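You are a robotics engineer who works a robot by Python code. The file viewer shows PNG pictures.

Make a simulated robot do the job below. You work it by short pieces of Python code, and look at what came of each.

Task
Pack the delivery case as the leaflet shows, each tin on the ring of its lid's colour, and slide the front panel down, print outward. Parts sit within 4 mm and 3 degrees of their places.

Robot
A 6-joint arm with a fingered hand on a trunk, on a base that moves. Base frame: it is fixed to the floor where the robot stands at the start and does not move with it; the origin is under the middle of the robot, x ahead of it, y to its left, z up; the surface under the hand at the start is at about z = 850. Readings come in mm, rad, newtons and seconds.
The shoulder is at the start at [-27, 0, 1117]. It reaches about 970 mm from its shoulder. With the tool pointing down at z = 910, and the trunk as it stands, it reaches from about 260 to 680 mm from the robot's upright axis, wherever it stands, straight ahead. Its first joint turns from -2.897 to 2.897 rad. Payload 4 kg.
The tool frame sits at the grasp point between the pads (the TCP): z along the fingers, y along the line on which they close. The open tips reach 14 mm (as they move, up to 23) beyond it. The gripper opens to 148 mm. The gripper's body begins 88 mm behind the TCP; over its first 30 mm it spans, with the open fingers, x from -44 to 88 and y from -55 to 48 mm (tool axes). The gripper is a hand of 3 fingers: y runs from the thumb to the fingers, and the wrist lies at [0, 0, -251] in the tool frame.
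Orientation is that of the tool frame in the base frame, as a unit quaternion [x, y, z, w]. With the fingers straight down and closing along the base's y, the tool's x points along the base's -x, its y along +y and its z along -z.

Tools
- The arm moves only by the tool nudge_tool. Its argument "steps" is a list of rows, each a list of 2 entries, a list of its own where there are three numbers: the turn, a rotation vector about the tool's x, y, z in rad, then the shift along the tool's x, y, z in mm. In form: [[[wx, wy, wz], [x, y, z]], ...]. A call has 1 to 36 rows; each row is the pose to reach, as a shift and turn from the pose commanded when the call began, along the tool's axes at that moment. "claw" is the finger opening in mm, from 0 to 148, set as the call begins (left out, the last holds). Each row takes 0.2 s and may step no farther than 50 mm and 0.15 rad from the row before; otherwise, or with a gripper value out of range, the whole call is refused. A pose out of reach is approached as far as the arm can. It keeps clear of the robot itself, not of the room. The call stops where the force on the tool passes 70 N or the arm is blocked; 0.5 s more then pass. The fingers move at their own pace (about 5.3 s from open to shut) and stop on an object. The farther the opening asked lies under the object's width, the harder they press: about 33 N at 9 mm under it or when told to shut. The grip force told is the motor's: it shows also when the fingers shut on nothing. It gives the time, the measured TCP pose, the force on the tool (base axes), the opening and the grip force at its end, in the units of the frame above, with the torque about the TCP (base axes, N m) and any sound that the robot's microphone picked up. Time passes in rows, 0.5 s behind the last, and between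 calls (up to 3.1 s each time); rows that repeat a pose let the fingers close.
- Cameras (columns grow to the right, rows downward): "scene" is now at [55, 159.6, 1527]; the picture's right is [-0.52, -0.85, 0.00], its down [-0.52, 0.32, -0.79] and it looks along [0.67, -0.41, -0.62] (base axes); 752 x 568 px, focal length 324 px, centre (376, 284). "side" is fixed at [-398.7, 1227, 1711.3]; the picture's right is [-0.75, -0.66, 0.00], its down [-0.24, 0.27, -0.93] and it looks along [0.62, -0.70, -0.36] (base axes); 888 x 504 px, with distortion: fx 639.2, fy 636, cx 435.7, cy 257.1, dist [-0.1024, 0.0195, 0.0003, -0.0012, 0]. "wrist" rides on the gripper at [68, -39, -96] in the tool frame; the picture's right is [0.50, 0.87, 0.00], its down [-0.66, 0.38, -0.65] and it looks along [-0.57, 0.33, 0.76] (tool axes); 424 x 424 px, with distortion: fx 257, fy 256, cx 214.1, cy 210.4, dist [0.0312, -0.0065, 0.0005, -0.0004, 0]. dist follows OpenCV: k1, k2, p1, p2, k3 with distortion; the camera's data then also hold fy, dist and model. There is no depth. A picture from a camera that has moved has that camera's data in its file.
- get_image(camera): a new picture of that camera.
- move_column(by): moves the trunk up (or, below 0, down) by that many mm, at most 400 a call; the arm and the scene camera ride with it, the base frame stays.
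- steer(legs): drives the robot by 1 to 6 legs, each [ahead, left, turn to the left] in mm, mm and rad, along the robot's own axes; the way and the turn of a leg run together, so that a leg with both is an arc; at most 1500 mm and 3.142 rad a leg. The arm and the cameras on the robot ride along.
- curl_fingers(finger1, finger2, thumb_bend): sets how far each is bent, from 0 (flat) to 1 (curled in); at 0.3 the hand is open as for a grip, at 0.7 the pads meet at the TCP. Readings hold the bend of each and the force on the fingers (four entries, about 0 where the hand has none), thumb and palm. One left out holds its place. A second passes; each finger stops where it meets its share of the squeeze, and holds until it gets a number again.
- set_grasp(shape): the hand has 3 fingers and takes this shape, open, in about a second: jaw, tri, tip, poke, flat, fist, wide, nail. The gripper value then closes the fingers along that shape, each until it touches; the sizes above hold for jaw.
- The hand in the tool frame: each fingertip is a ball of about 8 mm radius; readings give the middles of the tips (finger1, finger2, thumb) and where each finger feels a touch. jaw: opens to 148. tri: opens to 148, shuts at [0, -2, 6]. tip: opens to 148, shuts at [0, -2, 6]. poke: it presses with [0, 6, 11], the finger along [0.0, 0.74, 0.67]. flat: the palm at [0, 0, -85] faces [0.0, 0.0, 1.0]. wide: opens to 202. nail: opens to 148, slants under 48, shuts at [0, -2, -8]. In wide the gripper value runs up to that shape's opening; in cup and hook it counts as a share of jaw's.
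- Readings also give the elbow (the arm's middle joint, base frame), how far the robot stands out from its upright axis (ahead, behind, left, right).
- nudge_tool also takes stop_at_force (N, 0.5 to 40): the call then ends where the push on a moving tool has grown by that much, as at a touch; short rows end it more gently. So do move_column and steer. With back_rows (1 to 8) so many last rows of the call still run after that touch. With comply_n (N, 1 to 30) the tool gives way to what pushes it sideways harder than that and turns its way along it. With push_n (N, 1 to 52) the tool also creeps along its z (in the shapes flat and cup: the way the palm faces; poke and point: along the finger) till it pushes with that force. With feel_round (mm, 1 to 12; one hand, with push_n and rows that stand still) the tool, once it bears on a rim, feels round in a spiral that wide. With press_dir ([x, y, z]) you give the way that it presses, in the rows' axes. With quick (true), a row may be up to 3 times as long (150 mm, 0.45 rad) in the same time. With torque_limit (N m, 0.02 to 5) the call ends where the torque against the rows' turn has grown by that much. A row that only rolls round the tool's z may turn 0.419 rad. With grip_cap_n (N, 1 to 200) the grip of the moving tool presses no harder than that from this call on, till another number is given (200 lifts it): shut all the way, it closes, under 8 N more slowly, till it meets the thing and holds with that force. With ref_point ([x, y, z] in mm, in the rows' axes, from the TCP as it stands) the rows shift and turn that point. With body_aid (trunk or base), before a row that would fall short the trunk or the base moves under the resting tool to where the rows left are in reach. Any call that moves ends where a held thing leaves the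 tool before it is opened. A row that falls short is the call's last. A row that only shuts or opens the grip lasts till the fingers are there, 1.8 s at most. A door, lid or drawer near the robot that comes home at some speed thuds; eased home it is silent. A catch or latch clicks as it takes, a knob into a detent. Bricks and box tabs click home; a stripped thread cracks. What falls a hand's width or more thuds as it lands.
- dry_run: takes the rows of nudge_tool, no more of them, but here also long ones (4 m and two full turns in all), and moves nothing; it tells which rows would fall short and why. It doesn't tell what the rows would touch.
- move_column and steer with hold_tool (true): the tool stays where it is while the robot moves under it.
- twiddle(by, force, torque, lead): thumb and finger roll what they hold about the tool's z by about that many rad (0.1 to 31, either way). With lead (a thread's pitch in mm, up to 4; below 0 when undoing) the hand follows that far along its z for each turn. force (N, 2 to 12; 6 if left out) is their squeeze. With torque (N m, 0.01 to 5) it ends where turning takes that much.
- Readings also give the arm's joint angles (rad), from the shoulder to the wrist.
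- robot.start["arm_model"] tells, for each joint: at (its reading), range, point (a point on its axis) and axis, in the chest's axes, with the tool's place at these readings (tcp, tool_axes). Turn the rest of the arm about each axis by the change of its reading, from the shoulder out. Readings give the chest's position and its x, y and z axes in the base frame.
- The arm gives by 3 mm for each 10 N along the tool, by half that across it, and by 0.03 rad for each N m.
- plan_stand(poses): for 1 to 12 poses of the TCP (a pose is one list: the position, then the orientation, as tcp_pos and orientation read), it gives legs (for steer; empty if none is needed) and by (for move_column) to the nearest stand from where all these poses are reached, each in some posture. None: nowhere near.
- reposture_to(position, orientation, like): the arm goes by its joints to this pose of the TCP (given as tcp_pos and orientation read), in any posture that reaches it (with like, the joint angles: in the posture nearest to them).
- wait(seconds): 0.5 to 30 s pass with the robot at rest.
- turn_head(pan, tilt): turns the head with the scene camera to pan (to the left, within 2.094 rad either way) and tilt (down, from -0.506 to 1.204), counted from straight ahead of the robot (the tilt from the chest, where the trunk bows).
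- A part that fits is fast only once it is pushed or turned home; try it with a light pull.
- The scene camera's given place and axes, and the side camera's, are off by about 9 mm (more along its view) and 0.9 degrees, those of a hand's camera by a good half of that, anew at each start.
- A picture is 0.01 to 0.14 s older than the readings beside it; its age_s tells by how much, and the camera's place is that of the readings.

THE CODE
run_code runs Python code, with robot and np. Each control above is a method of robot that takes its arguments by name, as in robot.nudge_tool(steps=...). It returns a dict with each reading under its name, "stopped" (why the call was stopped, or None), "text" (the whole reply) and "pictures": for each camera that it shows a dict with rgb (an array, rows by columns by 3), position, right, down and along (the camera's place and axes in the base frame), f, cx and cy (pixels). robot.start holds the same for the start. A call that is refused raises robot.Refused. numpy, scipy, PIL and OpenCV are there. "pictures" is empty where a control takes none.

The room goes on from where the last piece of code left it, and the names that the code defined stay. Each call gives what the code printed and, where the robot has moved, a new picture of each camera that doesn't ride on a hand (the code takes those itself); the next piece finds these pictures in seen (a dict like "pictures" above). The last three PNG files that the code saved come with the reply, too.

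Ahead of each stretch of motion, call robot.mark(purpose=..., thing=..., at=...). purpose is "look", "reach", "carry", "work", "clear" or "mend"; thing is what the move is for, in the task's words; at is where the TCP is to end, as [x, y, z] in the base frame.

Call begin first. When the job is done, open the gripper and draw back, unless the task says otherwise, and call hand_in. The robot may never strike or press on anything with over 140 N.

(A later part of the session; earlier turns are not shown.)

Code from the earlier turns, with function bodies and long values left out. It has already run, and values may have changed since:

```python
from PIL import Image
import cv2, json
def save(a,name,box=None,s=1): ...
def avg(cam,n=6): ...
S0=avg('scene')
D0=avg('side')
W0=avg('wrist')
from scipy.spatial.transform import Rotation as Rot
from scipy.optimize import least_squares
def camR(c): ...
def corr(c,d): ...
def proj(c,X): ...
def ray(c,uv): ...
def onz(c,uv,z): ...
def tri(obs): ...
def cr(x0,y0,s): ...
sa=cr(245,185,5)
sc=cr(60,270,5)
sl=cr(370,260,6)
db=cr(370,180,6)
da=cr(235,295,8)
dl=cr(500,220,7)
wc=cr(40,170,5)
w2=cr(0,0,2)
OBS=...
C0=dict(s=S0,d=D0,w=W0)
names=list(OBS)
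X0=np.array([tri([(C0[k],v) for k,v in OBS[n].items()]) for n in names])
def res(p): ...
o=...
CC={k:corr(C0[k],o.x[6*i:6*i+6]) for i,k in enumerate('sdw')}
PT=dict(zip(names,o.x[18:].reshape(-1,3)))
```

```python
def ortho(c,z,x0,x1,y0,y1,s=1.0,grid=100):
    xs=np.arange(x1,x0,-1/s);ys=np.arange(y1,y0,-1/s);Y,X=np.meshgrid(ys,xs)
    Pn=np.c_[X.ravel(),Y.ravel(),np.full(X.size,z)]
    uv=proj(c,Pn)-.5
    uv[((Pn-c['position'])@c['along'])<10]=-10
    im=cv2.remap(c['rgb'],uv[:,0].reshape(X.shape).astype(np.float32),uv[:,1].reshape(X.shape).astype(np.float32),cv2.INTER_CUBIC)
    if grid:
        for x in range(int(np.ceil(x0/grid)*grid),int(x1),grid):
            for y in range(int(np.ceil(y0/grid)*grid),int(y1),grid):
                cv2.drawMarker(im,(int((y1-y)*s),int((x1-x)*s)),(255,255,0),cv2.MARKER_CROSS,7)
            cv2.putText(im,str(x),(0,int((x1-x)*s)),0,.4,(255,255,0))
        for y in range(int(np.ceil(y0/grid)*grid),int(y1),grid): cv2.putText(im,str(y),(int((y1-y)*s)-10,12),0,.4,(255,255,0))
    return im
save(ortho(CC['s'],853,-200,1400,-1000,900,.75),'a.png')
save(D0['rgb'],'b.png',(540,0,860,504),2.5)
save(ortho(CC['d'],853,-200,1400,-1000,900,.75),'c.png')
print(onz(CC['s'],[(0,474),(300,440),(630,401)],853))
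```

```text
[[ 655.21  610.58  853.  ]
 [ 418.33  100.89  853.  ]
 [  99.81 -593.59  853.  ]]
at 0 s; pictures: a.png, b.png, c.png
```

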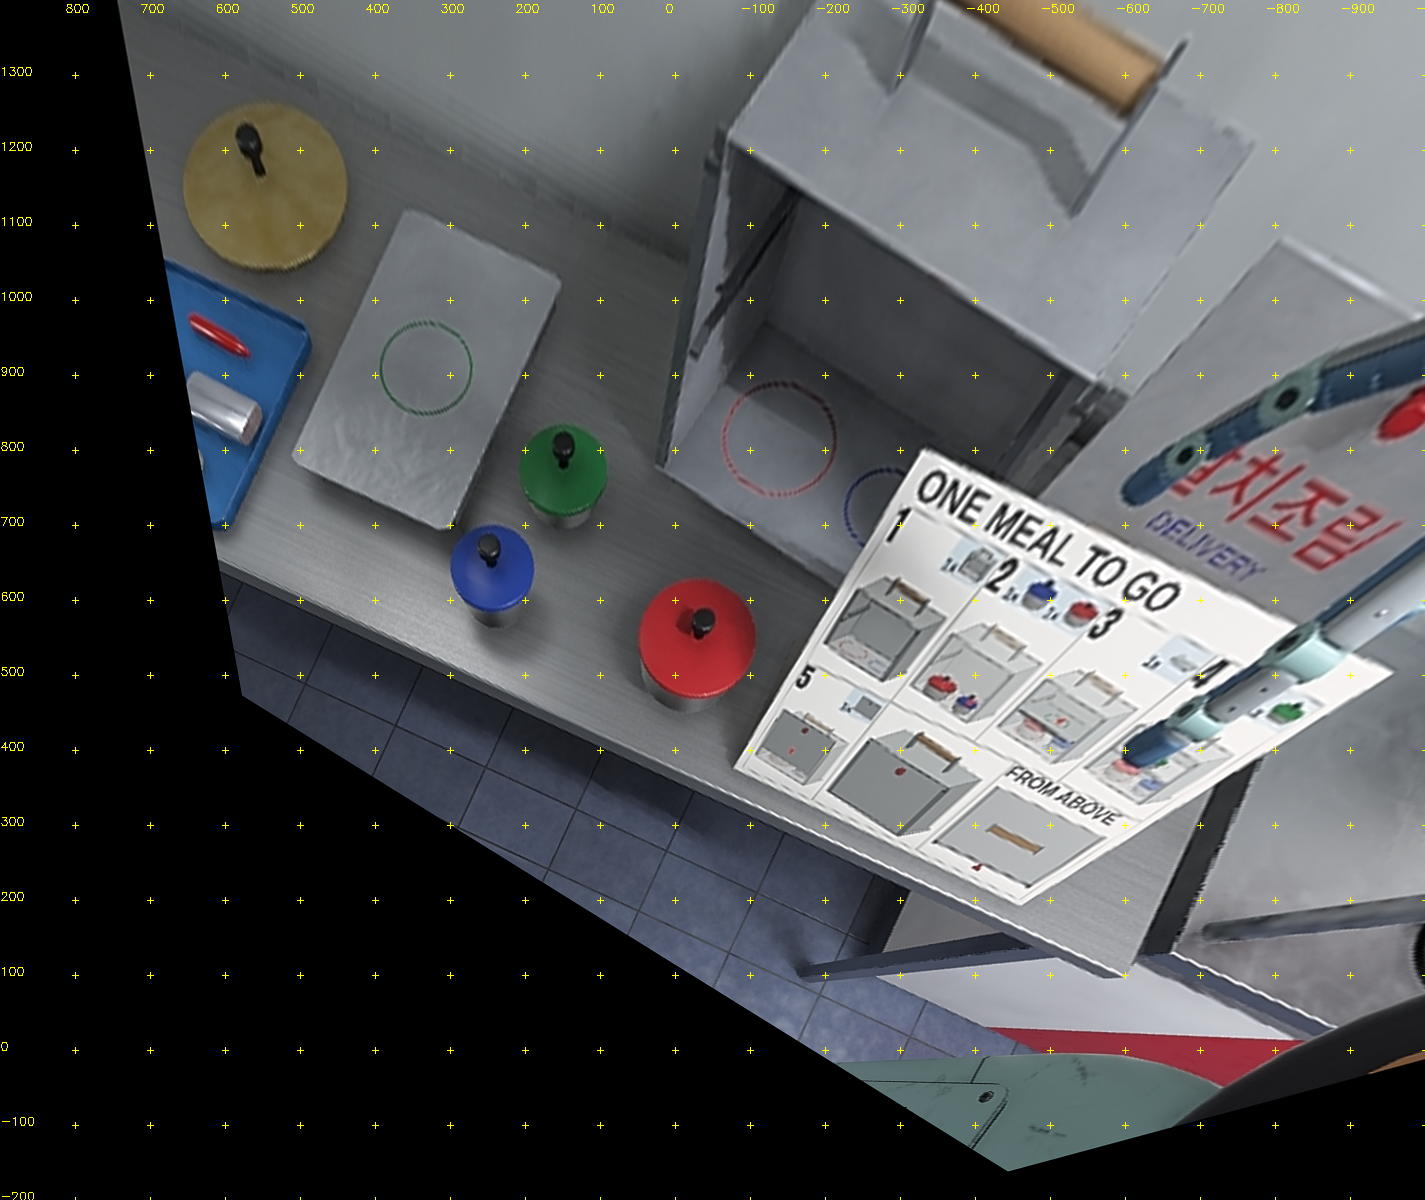

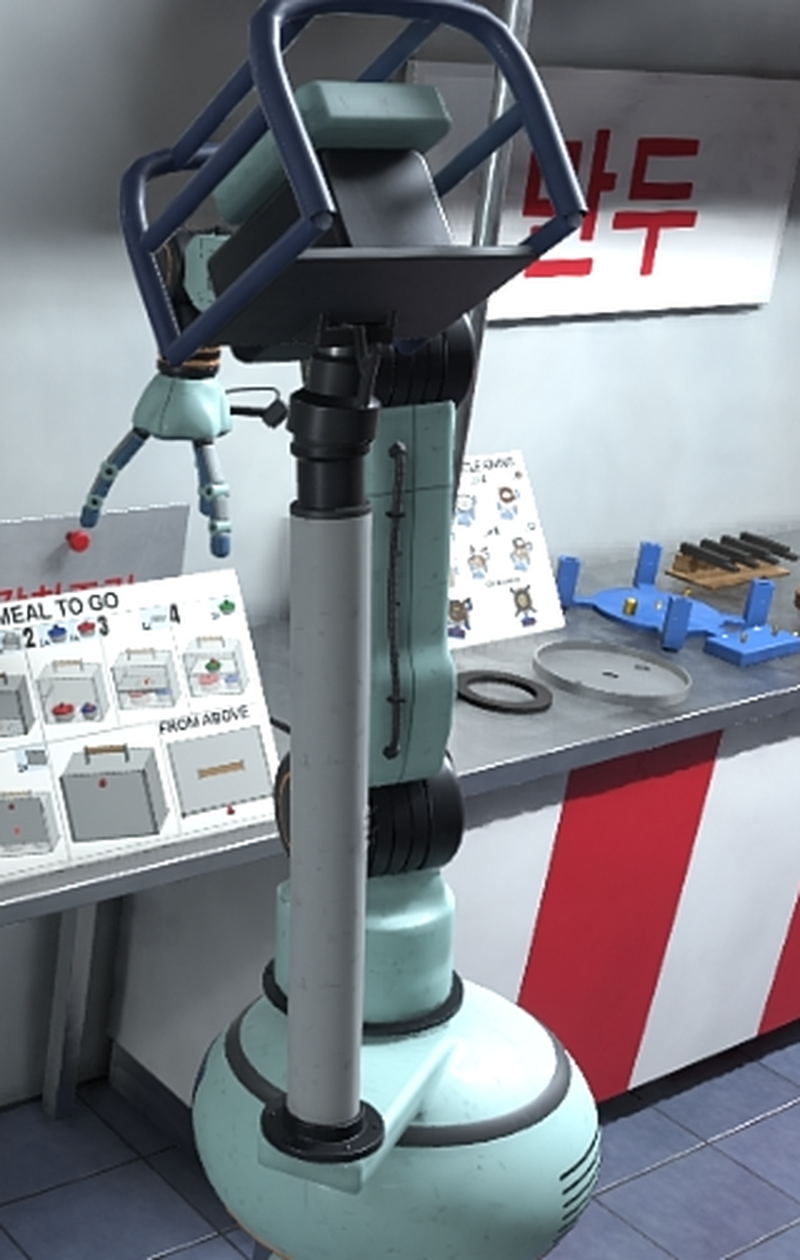

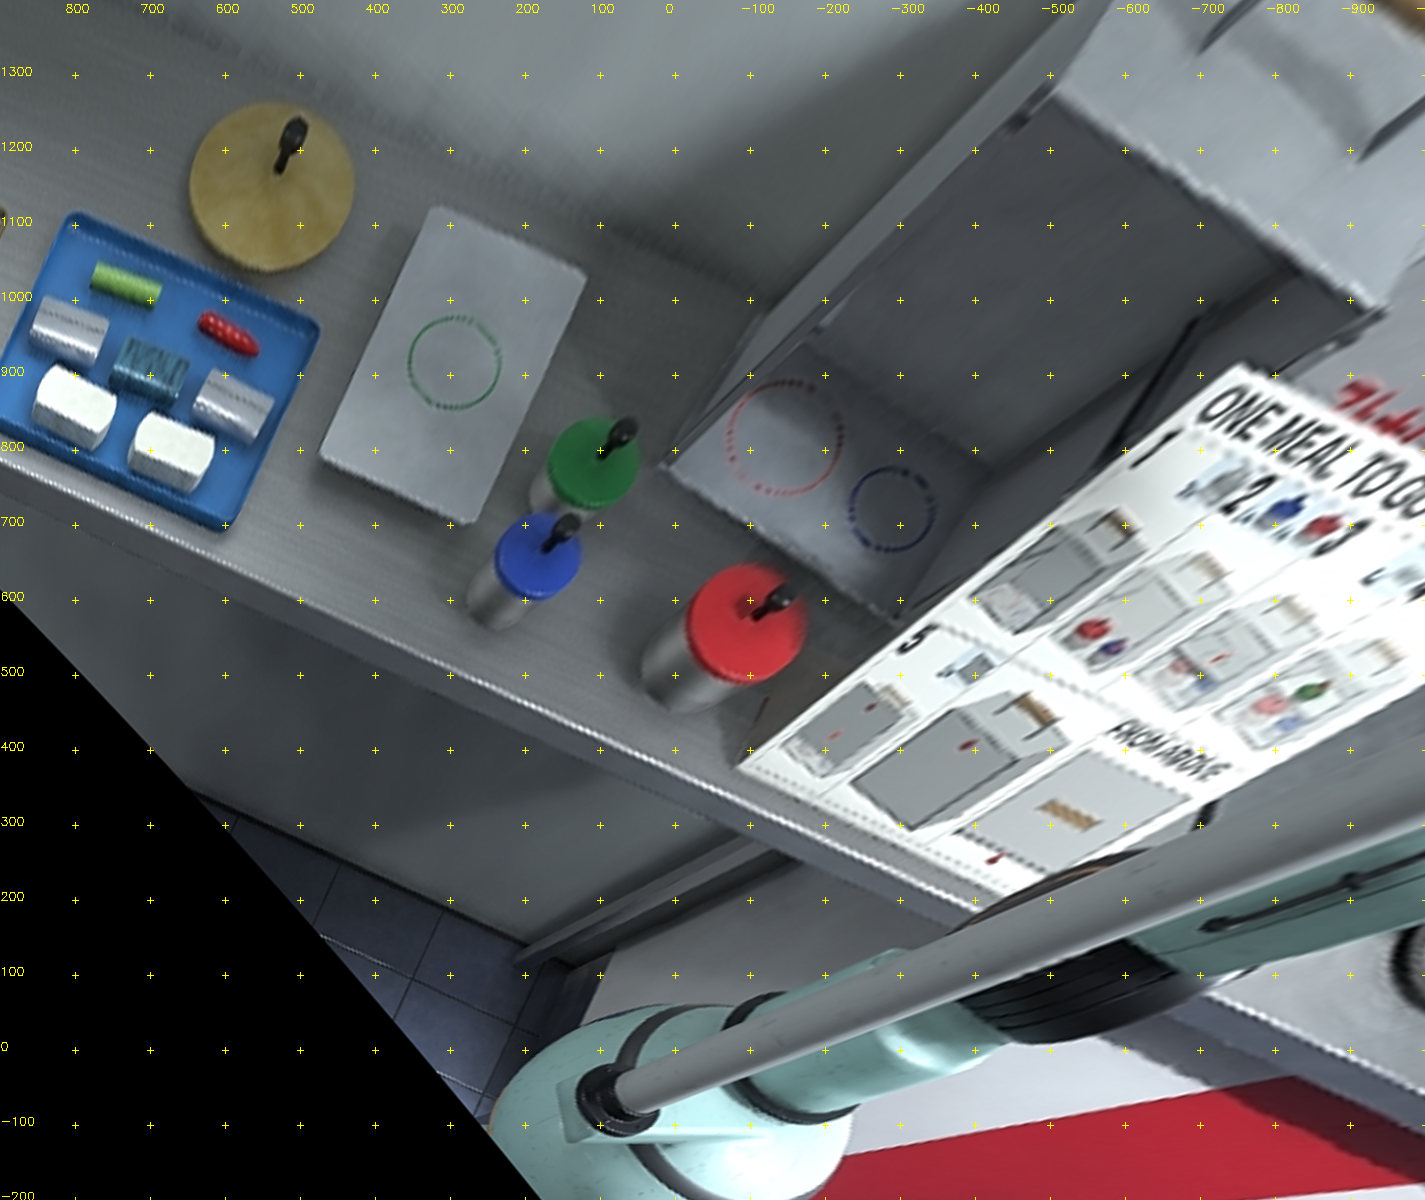

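```python
def enh(a,box,s,lo=None,hi=None,name='a.png',rot=0):
    b=a[box[1]:box[3],box[0]:box[2]].astype(np.float32)
    b=cv2.resize(b,None,fx=s,fy=s,interpolation=cv2.INTER_CUBIC)
    lo=np.percentile(b,1) if lo is None else lo; hi=np.percentile(b,99) if hi is None else hi
    im=Image.fromarray((np.clip((b-lo)/(hi-lo),0,1)*255).astype(np.uint8))
    if rot: im=im.rotate(rot,Image.BICUBIC,expand=True)
    im.save(name)
S0=avg('scene',16);W0=avg('wrist',16);D0=avg('side',16)
enh(S0['rgb'],(130,280,230,410),9,30,140,'a.png')
enh(W0['rgb'],(225,260,325,330),12,30,140,'b.png',180)
enh(S0['rgb'],(252,235,312,330),12,20,140,'c.png')
```

```text
at 0 s; pictures: a.png, b.png, c.png
```

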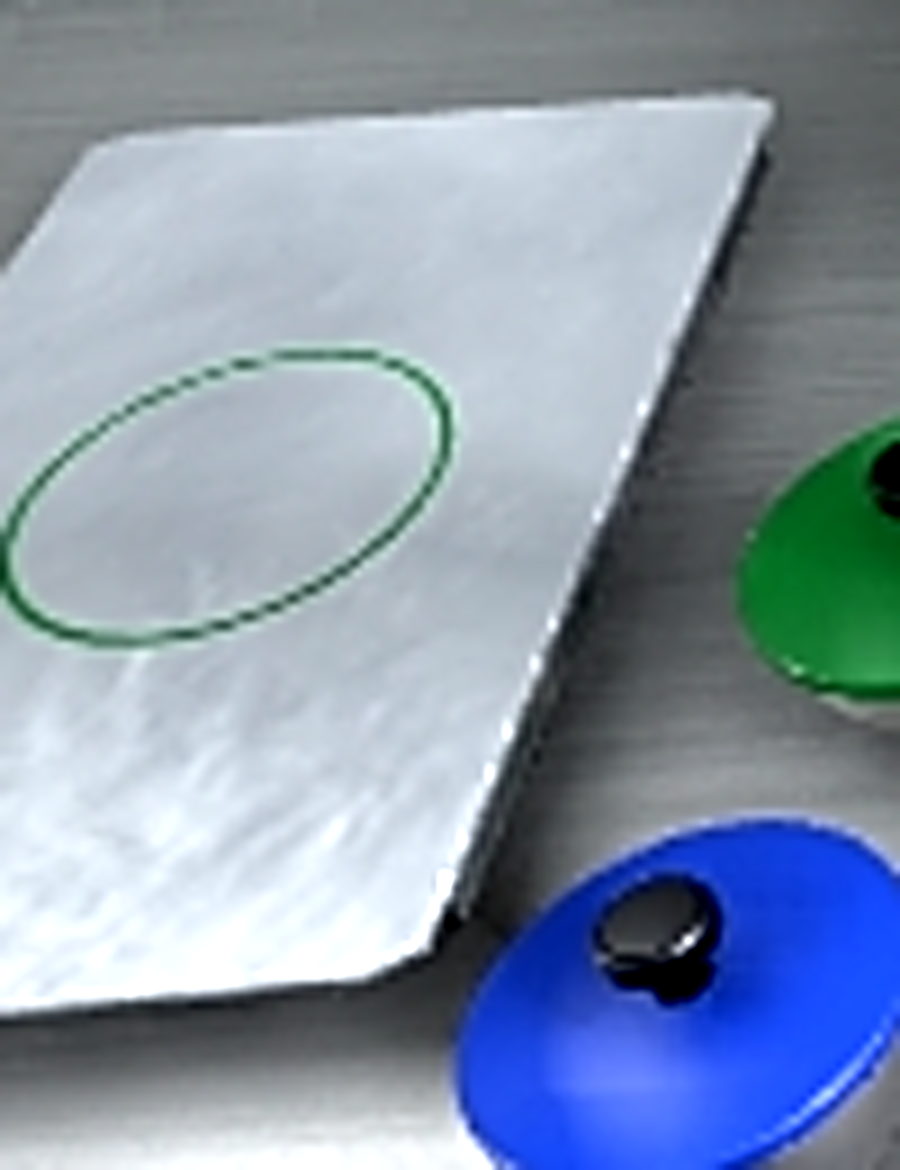

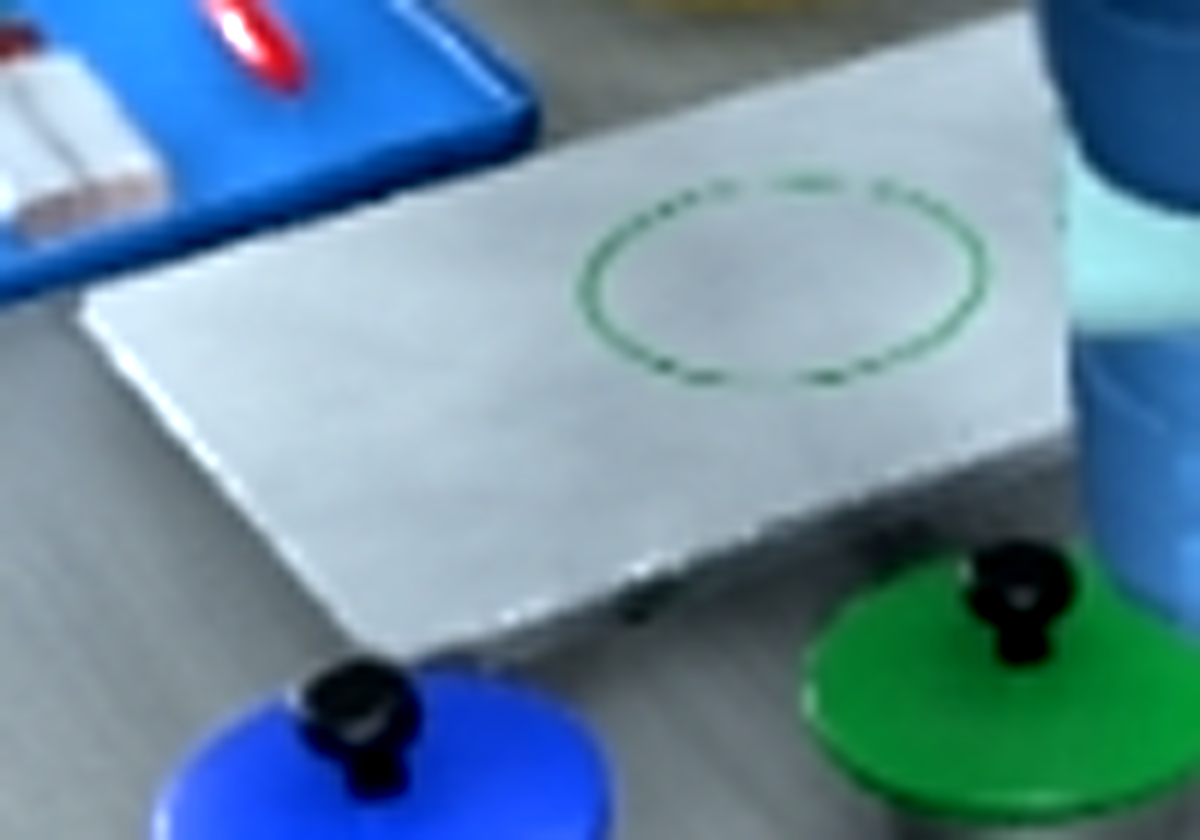

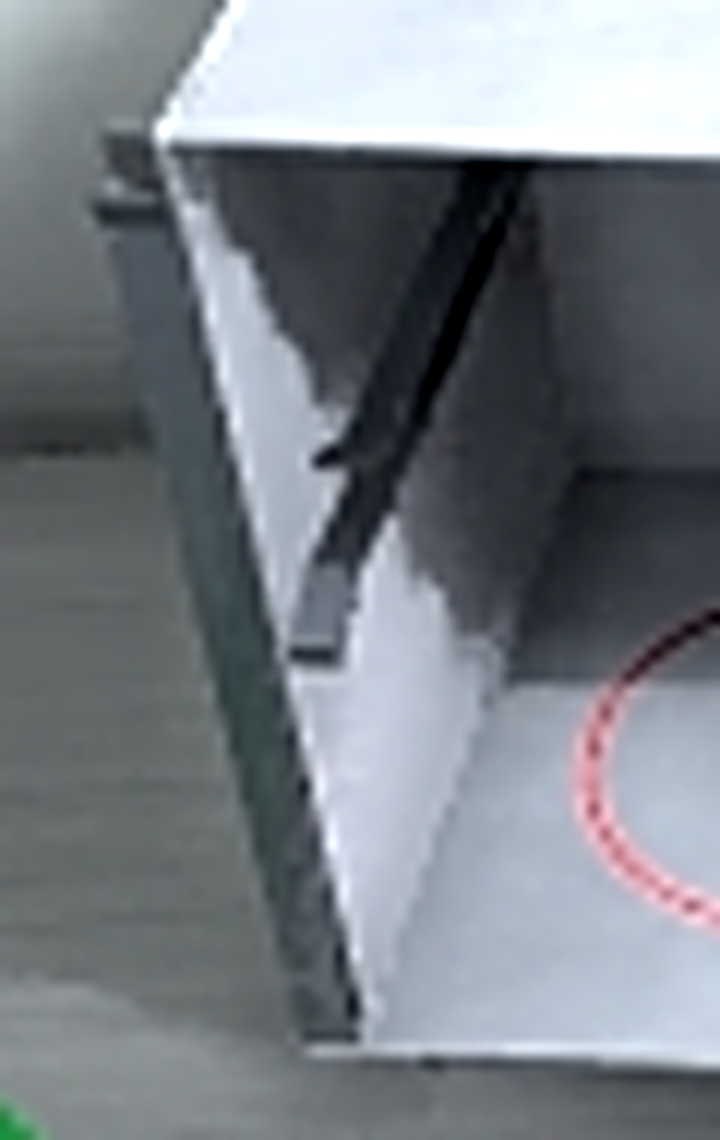

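```python
AM=robot.start['arm_model']
at=np.array(AM['at']);JR=np.array(AM['range']);JP=np.array(AM['point']);JA=np.array(AM['axis'])
IDX=[0,1,3,4,5,6]
def chestT(r):
    T=np.eye(4);T[:3,:3]=np.array(r['chest axes']).T;T[:3,3]=r['chest position'];return T
def poseT(r):
    T=np.eye(4);T[:3,:3]=Rot.from_quat(r['orientation']).as_matrix();T[:3,3]=r['tcp_pos'];return T
T0=np.eye(4);T0[:3,:3]=Rot.from_matrix(np.array(AM['tool_axes']).T).as_matrix();T0[:3,3]=AM['tcp']
def fk(q,C,pts=False):
    T=C.copy();out=[]
    for i in IDX:
        out.append((T@np.r_[JP[i],1])[:3])
        R=Rot.from_rotvec(JA[i]/np.linalg.norm(JA[i])*(q[i]-at[i])).as_matrix()
        M=np.eye(4);M[:3,:3]=R;M[:3,3]=JP[i]-R@JP[i];T=T@M
    return (T@T0,np.array(out)) if pts else T@T0
last=robot.start
print(fk(last['joint angles'],chestT(last),True),poseT(last))
save(S0['rgb'],'a.png',(430,130,650,335),6)
save(D0['rgb'],'b.png',(560,125,670,235),10)
save(W0['rgb'],'c.png',(30,0,160,130),9)
```

```text
(array([[  -1.  ,    0.  ,   -0.  ,  273.14],
       [   0.  ,    1.  ,   -0.  , -211.38],
       [   0.  ,   -0.  ,   -1.  , 1257.31],
       [   0.  ,    0.  ,    0.  ,    1.  ]]), array([[ -50.64,   -0.2 ,  950.94],
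       [ -27.19,   -0.2 , 1116.8 ],
       [   9.17,   14.03, 1491.13],
       [  96.5 ,  -57.21, 1522.2 ],
       [ 273.75, -210.95, 1508.02],
       [ 273.53, -211.07, 1438.06]])) [[  -1.    -0.    -0.   273.3]
 [  -0.     1.    -0.  -211. ]
 [   0.    -0.    -1.  1257.6]
 [   0.     0.     0.     1. ]]
at 0 s; pictures: a.png, b.png, c.png
```

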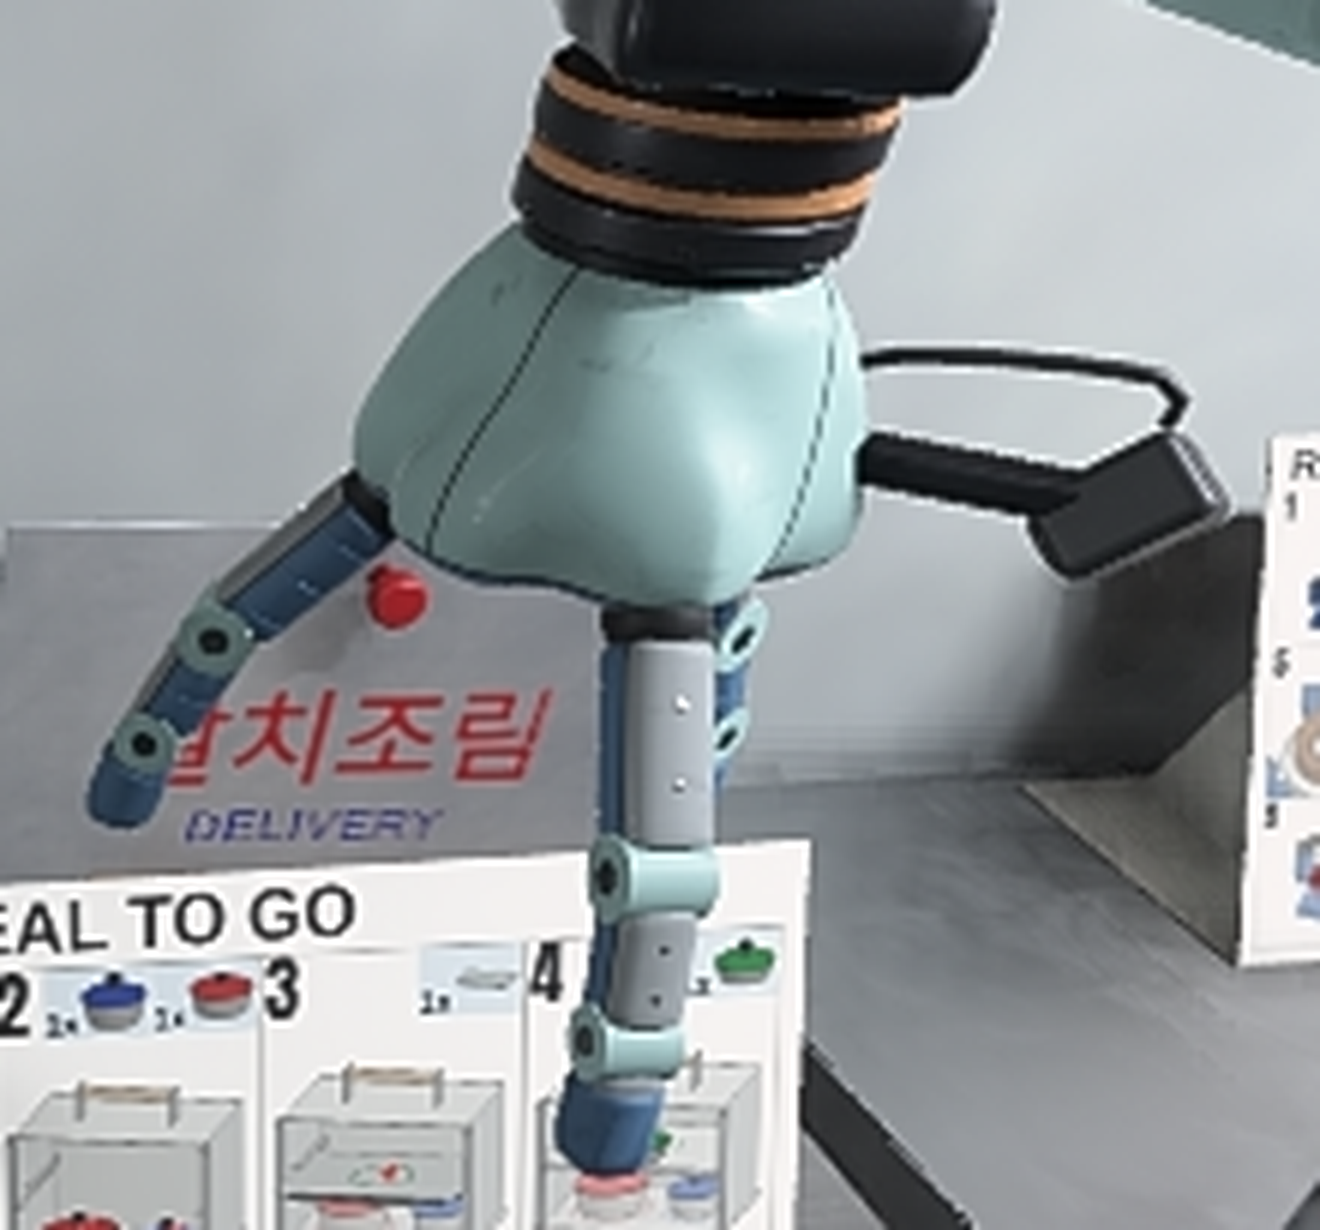

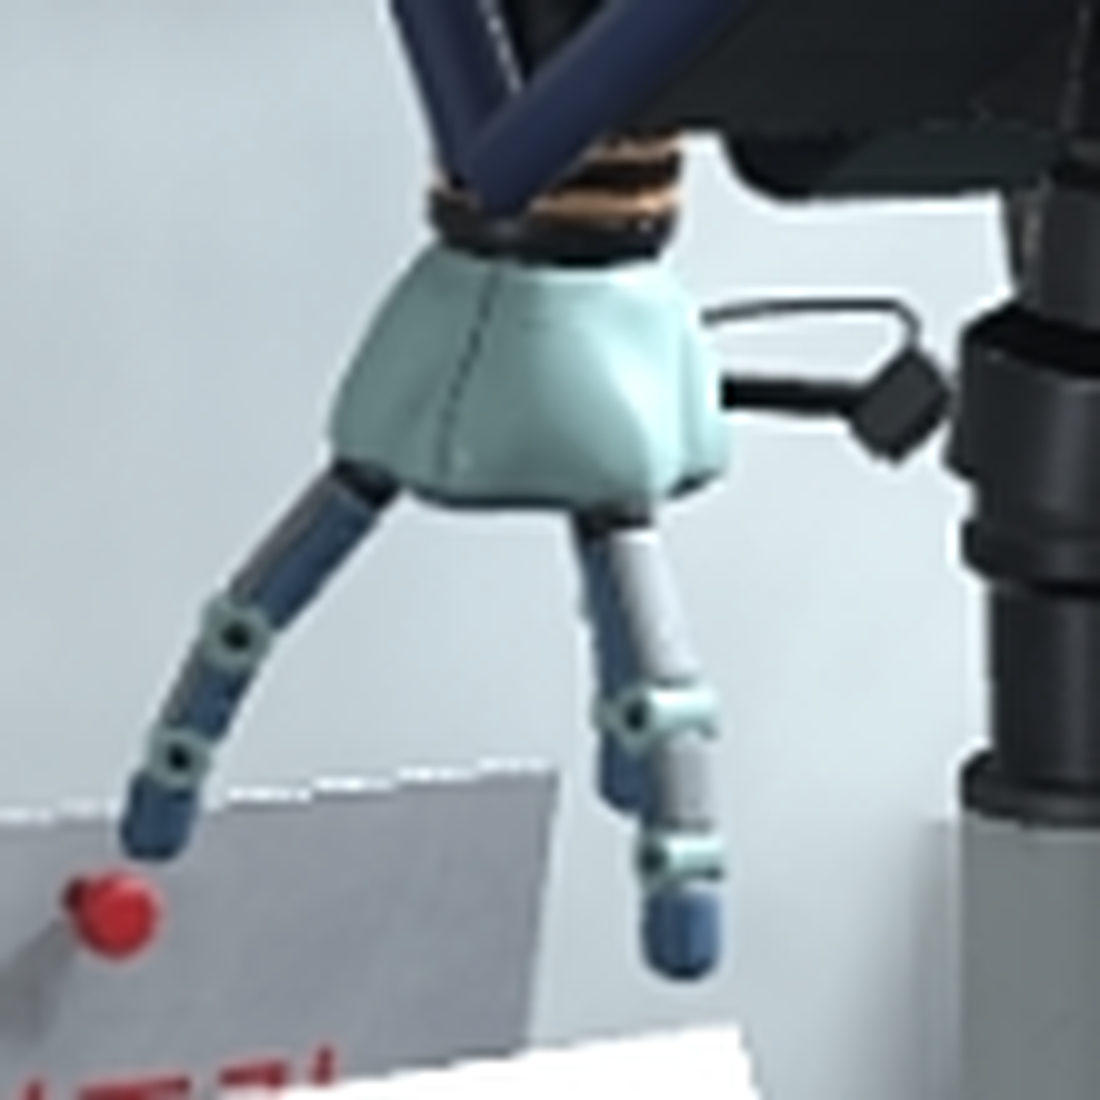

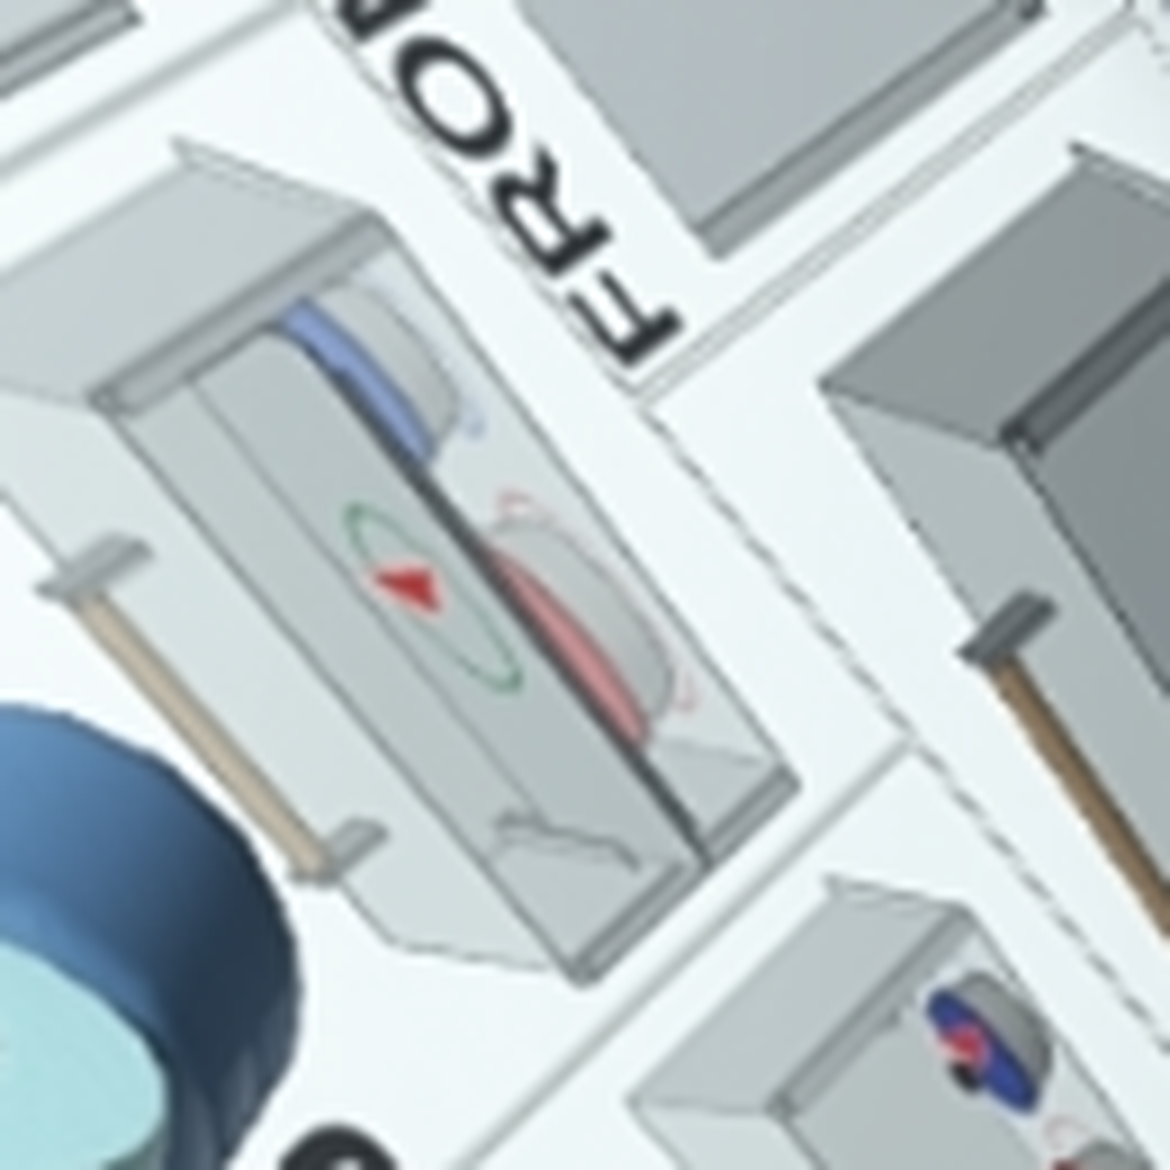

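```python
def onplane(c,uv,p,n):
    d=ray(c,uv); t=((np.array(p)-c['position'])@n)/(d@n); return c['position']+d*t[:,None]
for k,im in zip('sdw',(S0,D0,W0)): CC[k]['rgb']=im['rgb']
T=poseT(last);R=T[:3,:3]
er=R@np.array([-.866,.5,0]);n=R@np.array([.5,.866,0])
f1=cr(430,130,6);f2=cr(560,125,10)
for c,pts in((CC['s'],[(f1(212,642),9),(f1(143,745),9),(f1(123,795),0),(f1(372,492),0)]),(CC['d'],[(f2(236,636),9),(f2(178,758),9),(f2(157,828),0),(f2(368,478),0)])):
    for uv,off in pts:
        X=onplane(c,uv,T[:3,3]+n*off,n)[0]-T[:3,3]; print(round(X@er,1),round(X@R[:,2],1))
# colour fits
def ringpts(c,col,center,rad,z,tol=14,thr=12):
    a=c['rgb'].astype(float); i='rgb'.index(col); s=a[...,i]-np.max(np.delete(a,i,2),2) if col!='g' else a[...,1]-(a[...,0]+a[...,2])/2
    vs,us=np.nonzero(s>thr); uv=np.c_[us,vs]+.5; X=onz(c,uv,z); r=np.linalg.norm(X[:,:2]-center,axis=1); m=abs(r-rad)<tol
    return uv[m],s[vs,us][m]
def fitcirc(X,w=None):
    w=np.ones(len(X)) if w is None else w
    o=least_squares(lambda p:(np.linalg.norm(X[:,:2]-p[:2],axis=1)-p[2])*np.sqrt(w/w.mean()),np.r_[X[:,:2].mean(0),50],loss='soft_l1');return o.x
for col,cen,rad,z in(('r',(806,-135),75,857),('b',(714,-281),57,857),('g',(874,325),59,880)):
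    for k in 'sdw':
        uv,w=ringpts(CC[k],col,cen,rad,z,thr=14)
        if len(uv)>20: print(col,k,len(uv),fitcirc(onz(CC[k],uv,z),w))
O=(PT['cFL']+PT['cFR'])/2;O[2]=0
V=PT['cFL']-PT['cFR'];V[2]=0;V/=np.linalg.norm(V);U=np.array([V[1],-V[0],0]);Z=np.array([0,0,1.])
def tocase(X): return (np.atleast_2d(X)-O)@np.array([U,V,Z]).T
for n_ in PT: print(n_,tocase(PT[n_]))
f=cr(252,235,12)
print('rail',tocase(onplane(CC['s'],[f(292,652),f(338,652),f(310,565),f(357,565),f(315,460),f(355,460)],O+V*180,V)))
print(tocase(tri([(CC['s'],f(315,654)),(CC['w'],wc(753,606))])),tocase(tri([(CC['s'],f(333,565)),(CC['w'],wc(712,630))])),tocase(tri([(CC['s'],f(315,460)),(CC['w'],wc(692,672))])))
```

```text
66.9 -46.2
78.3 -14.1
82.9 7.6
41.0 -86.5
64.5 -48.5
76.2 -16.1
79.6 5.2
35.2 -88.4
r s 75 [ 810.88 -137.28   73.69]
b s 54 [ 714.16 -279.14   54.32]
b d 22 [ 714.41 -280.25   53.71]
g s 36 [875.17 325.36  57.7 ]
g d 42 [875.31 323.66  57.83]
cBL [[ 231.43  182.53 1109.15]]
cBR [[ 244.49 -183.91 1105.26]]
cFL [[   0.    182.62 1109.98]]
cFR [[   0.   -182.62 1110.08]]
kg [[-105.3   274.22  913.7 ]]
kb [[-268.27  272.1   929.65]]
kr [[-203.69   11.18  934.03]]
lTL [[-134.55  -94.53 1116.75]]
lTR [[ -72.07 -514.86 1115.65]]
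lBL [[-285.07 -115.71  857.83]]
pTL [[ 190.94 -245.1  1105.12]]
pk [[ 174.55 -435.53 1080.03]]
rg [[-91.81 495.47 880.53]]
rr [[106.86  74.8  859.98]]
sNL [[-280.85  576.45  878.04]]
sFR [[ 96.96 412.85 880.09]]
flBL [[230.82 179.75 857.04]]
flFL [[ -7.82 194.06 855.5 ]]
hL [[  98.51   89.67 1112.32]]
hR [[  97.83  -91.78 1112.42]]
rail [[   1.9   180.    973.13]
 [  28.22  180.    952.02]
 [  22.7   180.    982.05]
 [  50.79  180.    960.54]
 [  38.53  180.   1000.35]
 [  62.86  180.    982.73]]
[[  3.   175.28 971.47]] [[ 28.96 177.14 977.43]] [[ 42.11 181.43 997.03]]
at 0 s; pictures: none, as the robot has not moved
```

```python
def colscore(c,col):
    a=c['rgb'].astype(np.float32); i='rgb'.index(col); return (a[...,i]-np.mean(np.delete(a,i,2),2))
def lidedge(c,col,X,up=6):
    s=cv2.resize(colscore(c,col),None,fx=up,fy=up,interpolation=cv2.INTER_CUBIC)
    th=np.linspace(0,6.28,24);uv=proj(c,X+np.c_[40*np.cos(th),40*np.sin(th),0*th])*up
    uv=uv[(uv[:,0]>0)&(uv[:,1]>0)&(uv[:,0]<s.shape[1])&(uv[:,1]<s.shape[0])].astype(int)
    lev=np.median(s[uv[:,1],uv[:,0]]); m=(s>lev/2).astype(np.uint8)
    n,lab=cv2.connectedComponents(m); L=np.bincount(lab[uv[:,1],uv[:,0]])[1:].argmax()+1
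    cs,_=cv2.findContours((lab==L).astype(np.uint8),cv2.RETR_EXTERNAL,cv2.CHAIN_APPROX_NONE); p=max(cs,key=len)[::6,0]
    return (p+.5)/up
def circ(cx,cy,z,r,n=90):
    t=np.linspace(0,2*np.pi,n);return np.c_[cx+r*np.cos(t),cy+r*np.sin(t),np.full(n,z)]
def overlay(c,box,s,curves,name=None,gain=1.0):
    box=[int(b) for b in box]
    im=np.array(Image.fromarray(np.clip(c['rgb']*gain,0,255).astype(np.uint8)).crop(box).resize((int((box[2]-box[0])*s),int((box[3]-box[1])*s)),Image.BICUBIC))
    for cv in curves:
        cv=np.atleast_2d(cv)
        if ((cv-c['position'])@c['along']).min()<5: continue
        p=((proj(c,cv)-box[:2])*s-.5)
        if abs(p).max()>1e5: continue
        if len(p)==1: cv2.drawMarker(im,tuple(int(v) for v in p[0].round()),(255,255,0),cv2.MARKER_CROSS,12)
        else: cv2.polylines(im,[(p*16).astype(np.int32)],False,(255,255,0),1,cv2.LINE_AA,4)
    if name: Image.fromarray(im).save(name)
    return im
TIN={}
for col in 'rbg':
    X=PT['k'+col]-[0,0,25]
    E={k:lidedge(CC[k],col,X) for k in 'sdw'}
    o=least_squares(lambda p:np.concatenate([np.linalg.norm(onz(CC[k],E[k],p[2])[:,:2]-p[:2],axis=1)-p[3] for k in E]),np.r_[X,55],loss='cauchy');TIN[col]=o.x;print(col,o.x,PT['k'+col])
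rows=[]
for col in 'rbg':
    x,y,z,r=TIN[col];kx,ky,kz=PT['k'+col];row=[]
    cur=[circ(x,y,z,r),circ(kx,ky,kz,14),circ(kx,ky,kz-8,14),circ(kx,ky,kz-23,6),circ(x,y,853,r-10)]
    for k in 'sdw':
        u,v=proj(CC[k],[x,y,z])[0];row.append(overlay(CC[k],(int(u)-36,int(v)-30,int(u)+36,int(v)+34),7,cur,gain=1.4))
    rows.append(np.hstack(row))
save(np.vstack(rows),'a.png')
```

```text
r [510.6  -14.48 903.96  72.23] [512.27 -15.32 934.03]
b [603.47 237.79 897.68  53.37] [603.46 237.54 929.65]
g [741.58 149.34 882.95  57.46] [740.16 148.8  913.7 ]
at 0 s; pictures: a.png
```

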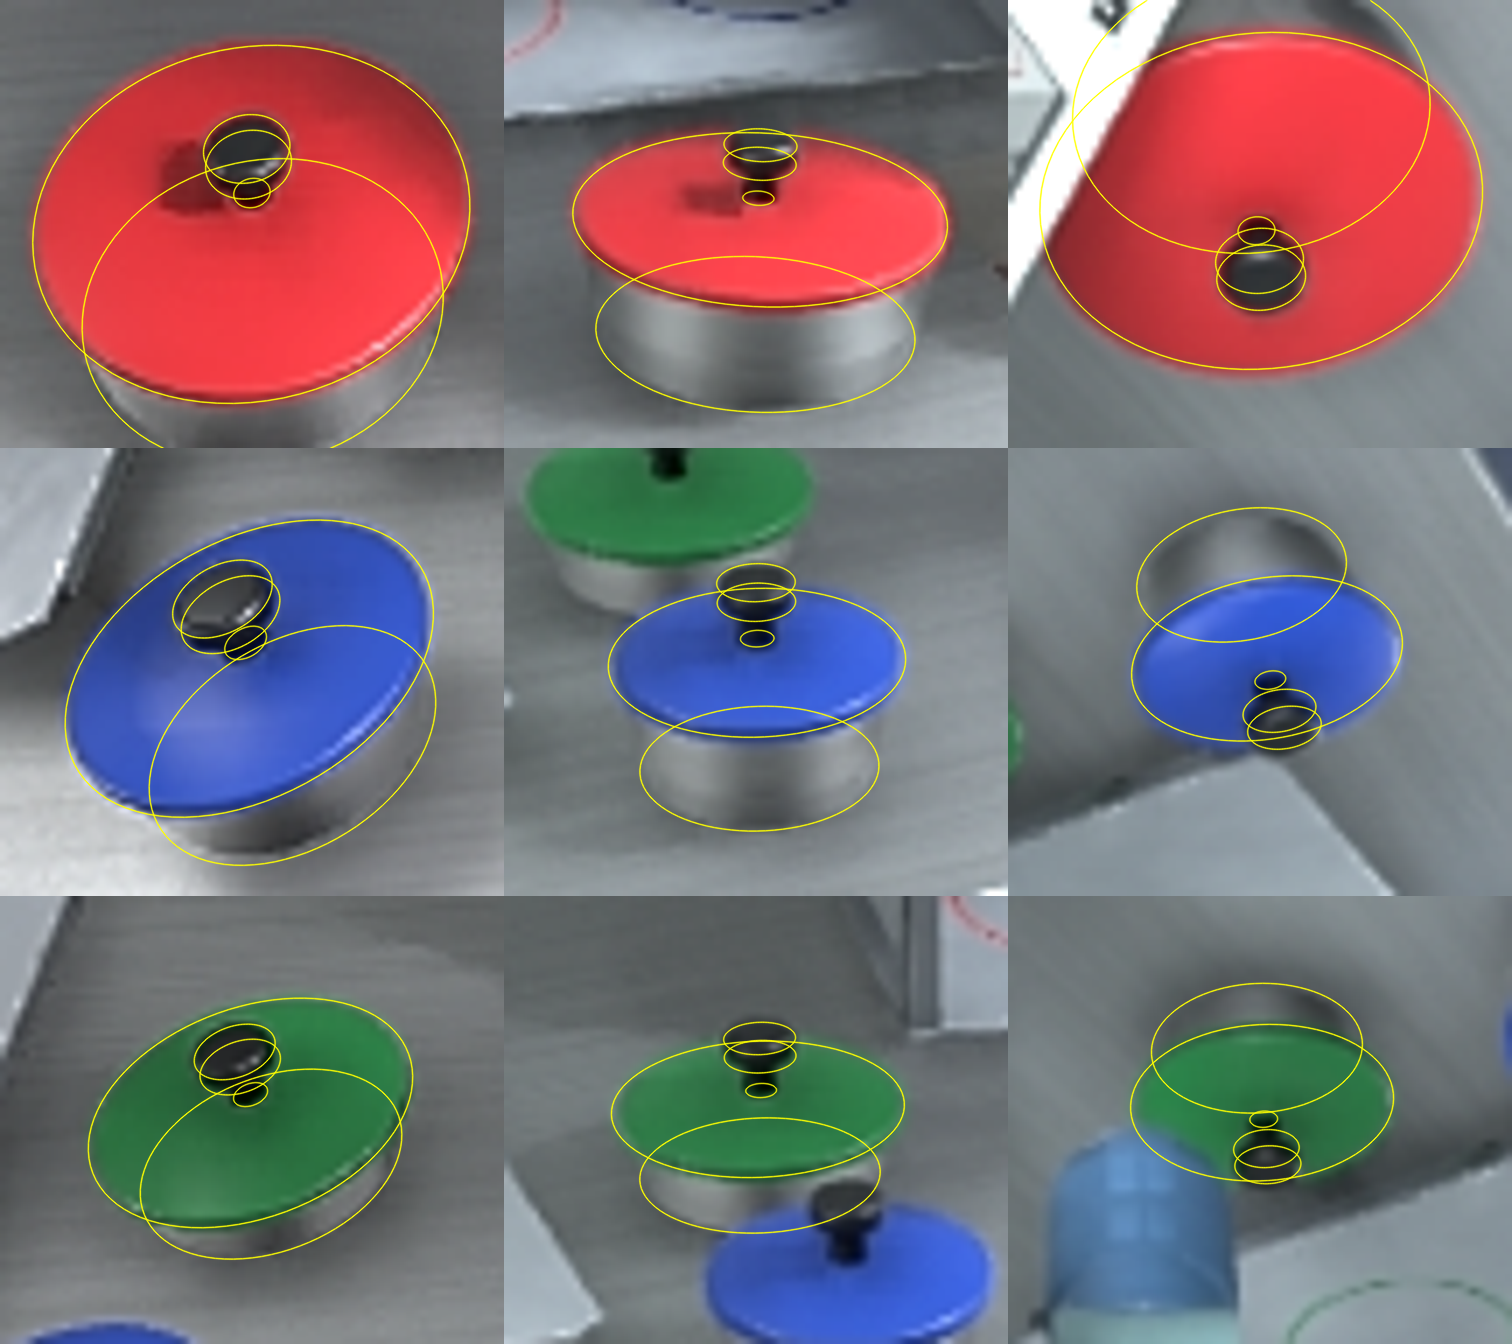

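```python
hA=np.radians(-24.8);A=np.array([np.cos(hA),np.sin(hA),0]);B=np.array([-A[1],A[0],0])
E1=np.array([.8660254,.5,0]);E2=np.array([-.8660254,.5,0]);ET=np.array([0,-1.,0])
def handR(head,pitch,up,roll=0):
    h,p=np.radians(head),np.radians(pitch);d=np.array([np.cos(h),np.sin(h),0])
    z=np.cos(p)*d-np.sin(p)*Z;u=np.sin(p)*d+np.cos(p)*Z
    Rm=np.array([u,np.cross(z,u),z]).T@np.array([up,np.cross([0,0,1.],up),[0,0,1.]])
    return Rm@Rot.from_rotvec([0,0,np.radians(roll)]).as_matrix()
def mk(p,Rm):
    T=np.eye(4);T[:3,:3]=Rm;T[:3,3]=p;return T
def perr(T,G): return np.r_[T[:3,3]-G[:3,3],300*Rot.from_matrix(T[:3,:3]@G[:3,:3].T).as_rotvec()]
def ik(G,C,q0):
    def full(x): q=np.zeros(7);q[IDX]=x;return q
    x0=np.array(q0)[IDX]
    o=least_squares(lambda x:np.r_[perr(fk(full(x),C),G),0.5*(x-x0)],x0,method='lm')
    q=full(o.x);return q,np.linalg.norm(perr(fk(q,C),G))
def baseT(x,y,h): return mk([x,y,0],Rot.from_rotvec([0,0,h]).as_matrix())
Crel=np.linalg.inv(baseT(*last['robot x, y, heading']))@chestT(last)
Trel=np.linalg.inv(baseT(*last['robot x, y, heading']))@poseT(last)
def interp(Ta,Tb,s):
    rv=Rot.from_matrix(Ta[:3,:3].T@Tb[:3,:3]).as_rotvec()
    return mk(Ta[:3,3]*(1-s)+Tb[:3,3]*s,Ta[:3,:3]@Rot.from_rotvec(rv*s).as_matrix())
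def trace(Ts,C,q,n=8,verbose=True):
    for i in range(len(Ts)-1):
        m5=9;mx=0;bad=0
        for s in np.linspace(0,1,n+1)[1:]:
            q2,e=ik(interp(Ts[i],Ts[i+1],s),C,q);mx=max(mx,abs(q2-q).max());q=q2;m5=min(m5,abs(q[5]))
            bad|=bool(((q<JR[:,0]-1e-6)|(q>JR[:,1]+1e-6)).any())
        if verbose: print(i+1,np.degrees(q[IDX]).round(0),'err %.1f min5 %.0f step %.0f'%(e,np.degrees(m5),np.degrees(mx)),'LIMIT' if bad else '')
    return q
def case(u,v,z): return O+u*U+v*V+z*Z
for a_,b_ in((20,400),):
    p=a_*A+b_*B;Bt=baseT(p[0],p[1],-0.3);C=Bt@Crel;print(p)
    Ts=[Bt@Trel,mk([511,-15,990],handR(-68,36,E2)),mk([511,-15,932],handR(-68,36,E2)),mk(case(-60,75,945),handR(-62,36,E2)),mk(case(112,75,940),handR(-54,36,E2)),
        mk(case(-60,110,990),handR(-58,36,E2)),mk([603,238,980],handR(-35,36,E2)),mk([603,238,927],handR(-35,36,E2)),mk(case(-150,50,945),handR(-62,36,E2)),mk(case(110,-96,935),handR(-62,36,E2))]
    trace(Ts,C,np.array(last['joint angles']),12)
```

```text
[185.94 354.72   0.  ]
1 [ 18.  15. 137.  44. -36. -75.] err 0.0 min5 5 step 68 
2 [ 18.  25. 137.  37. -44. -66.] err 0.0 min5 37 step 1 
3 [ 12.  33. 111.  54. -32. -87.] err 0.0 min5 32 step 2 
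4 [  16.   51.   71.   86.  -16. -131.] err 0.0 min5 16 step 7 
5 [  9.  27. 112.  60. -29. -95.] err 0.0 min5 17 step 7 
6 [-15.  12. 147.  41. -45. -72.] err 0.0 min5 30 step 4 LIMIT
7 [-15.  23. 147.  35. -53. -64.] err 0.0 min5 46 step 1 LIMIT
8 [ 15.  25. 129.  39. -38. -72.] err 0.0 min5 38 step 3 
9 [  28.   56.   63.  100.  -11. -147.] err 0.0 min5 11 step 21
at 0 s; pictures: none, as the robot has not moved
```

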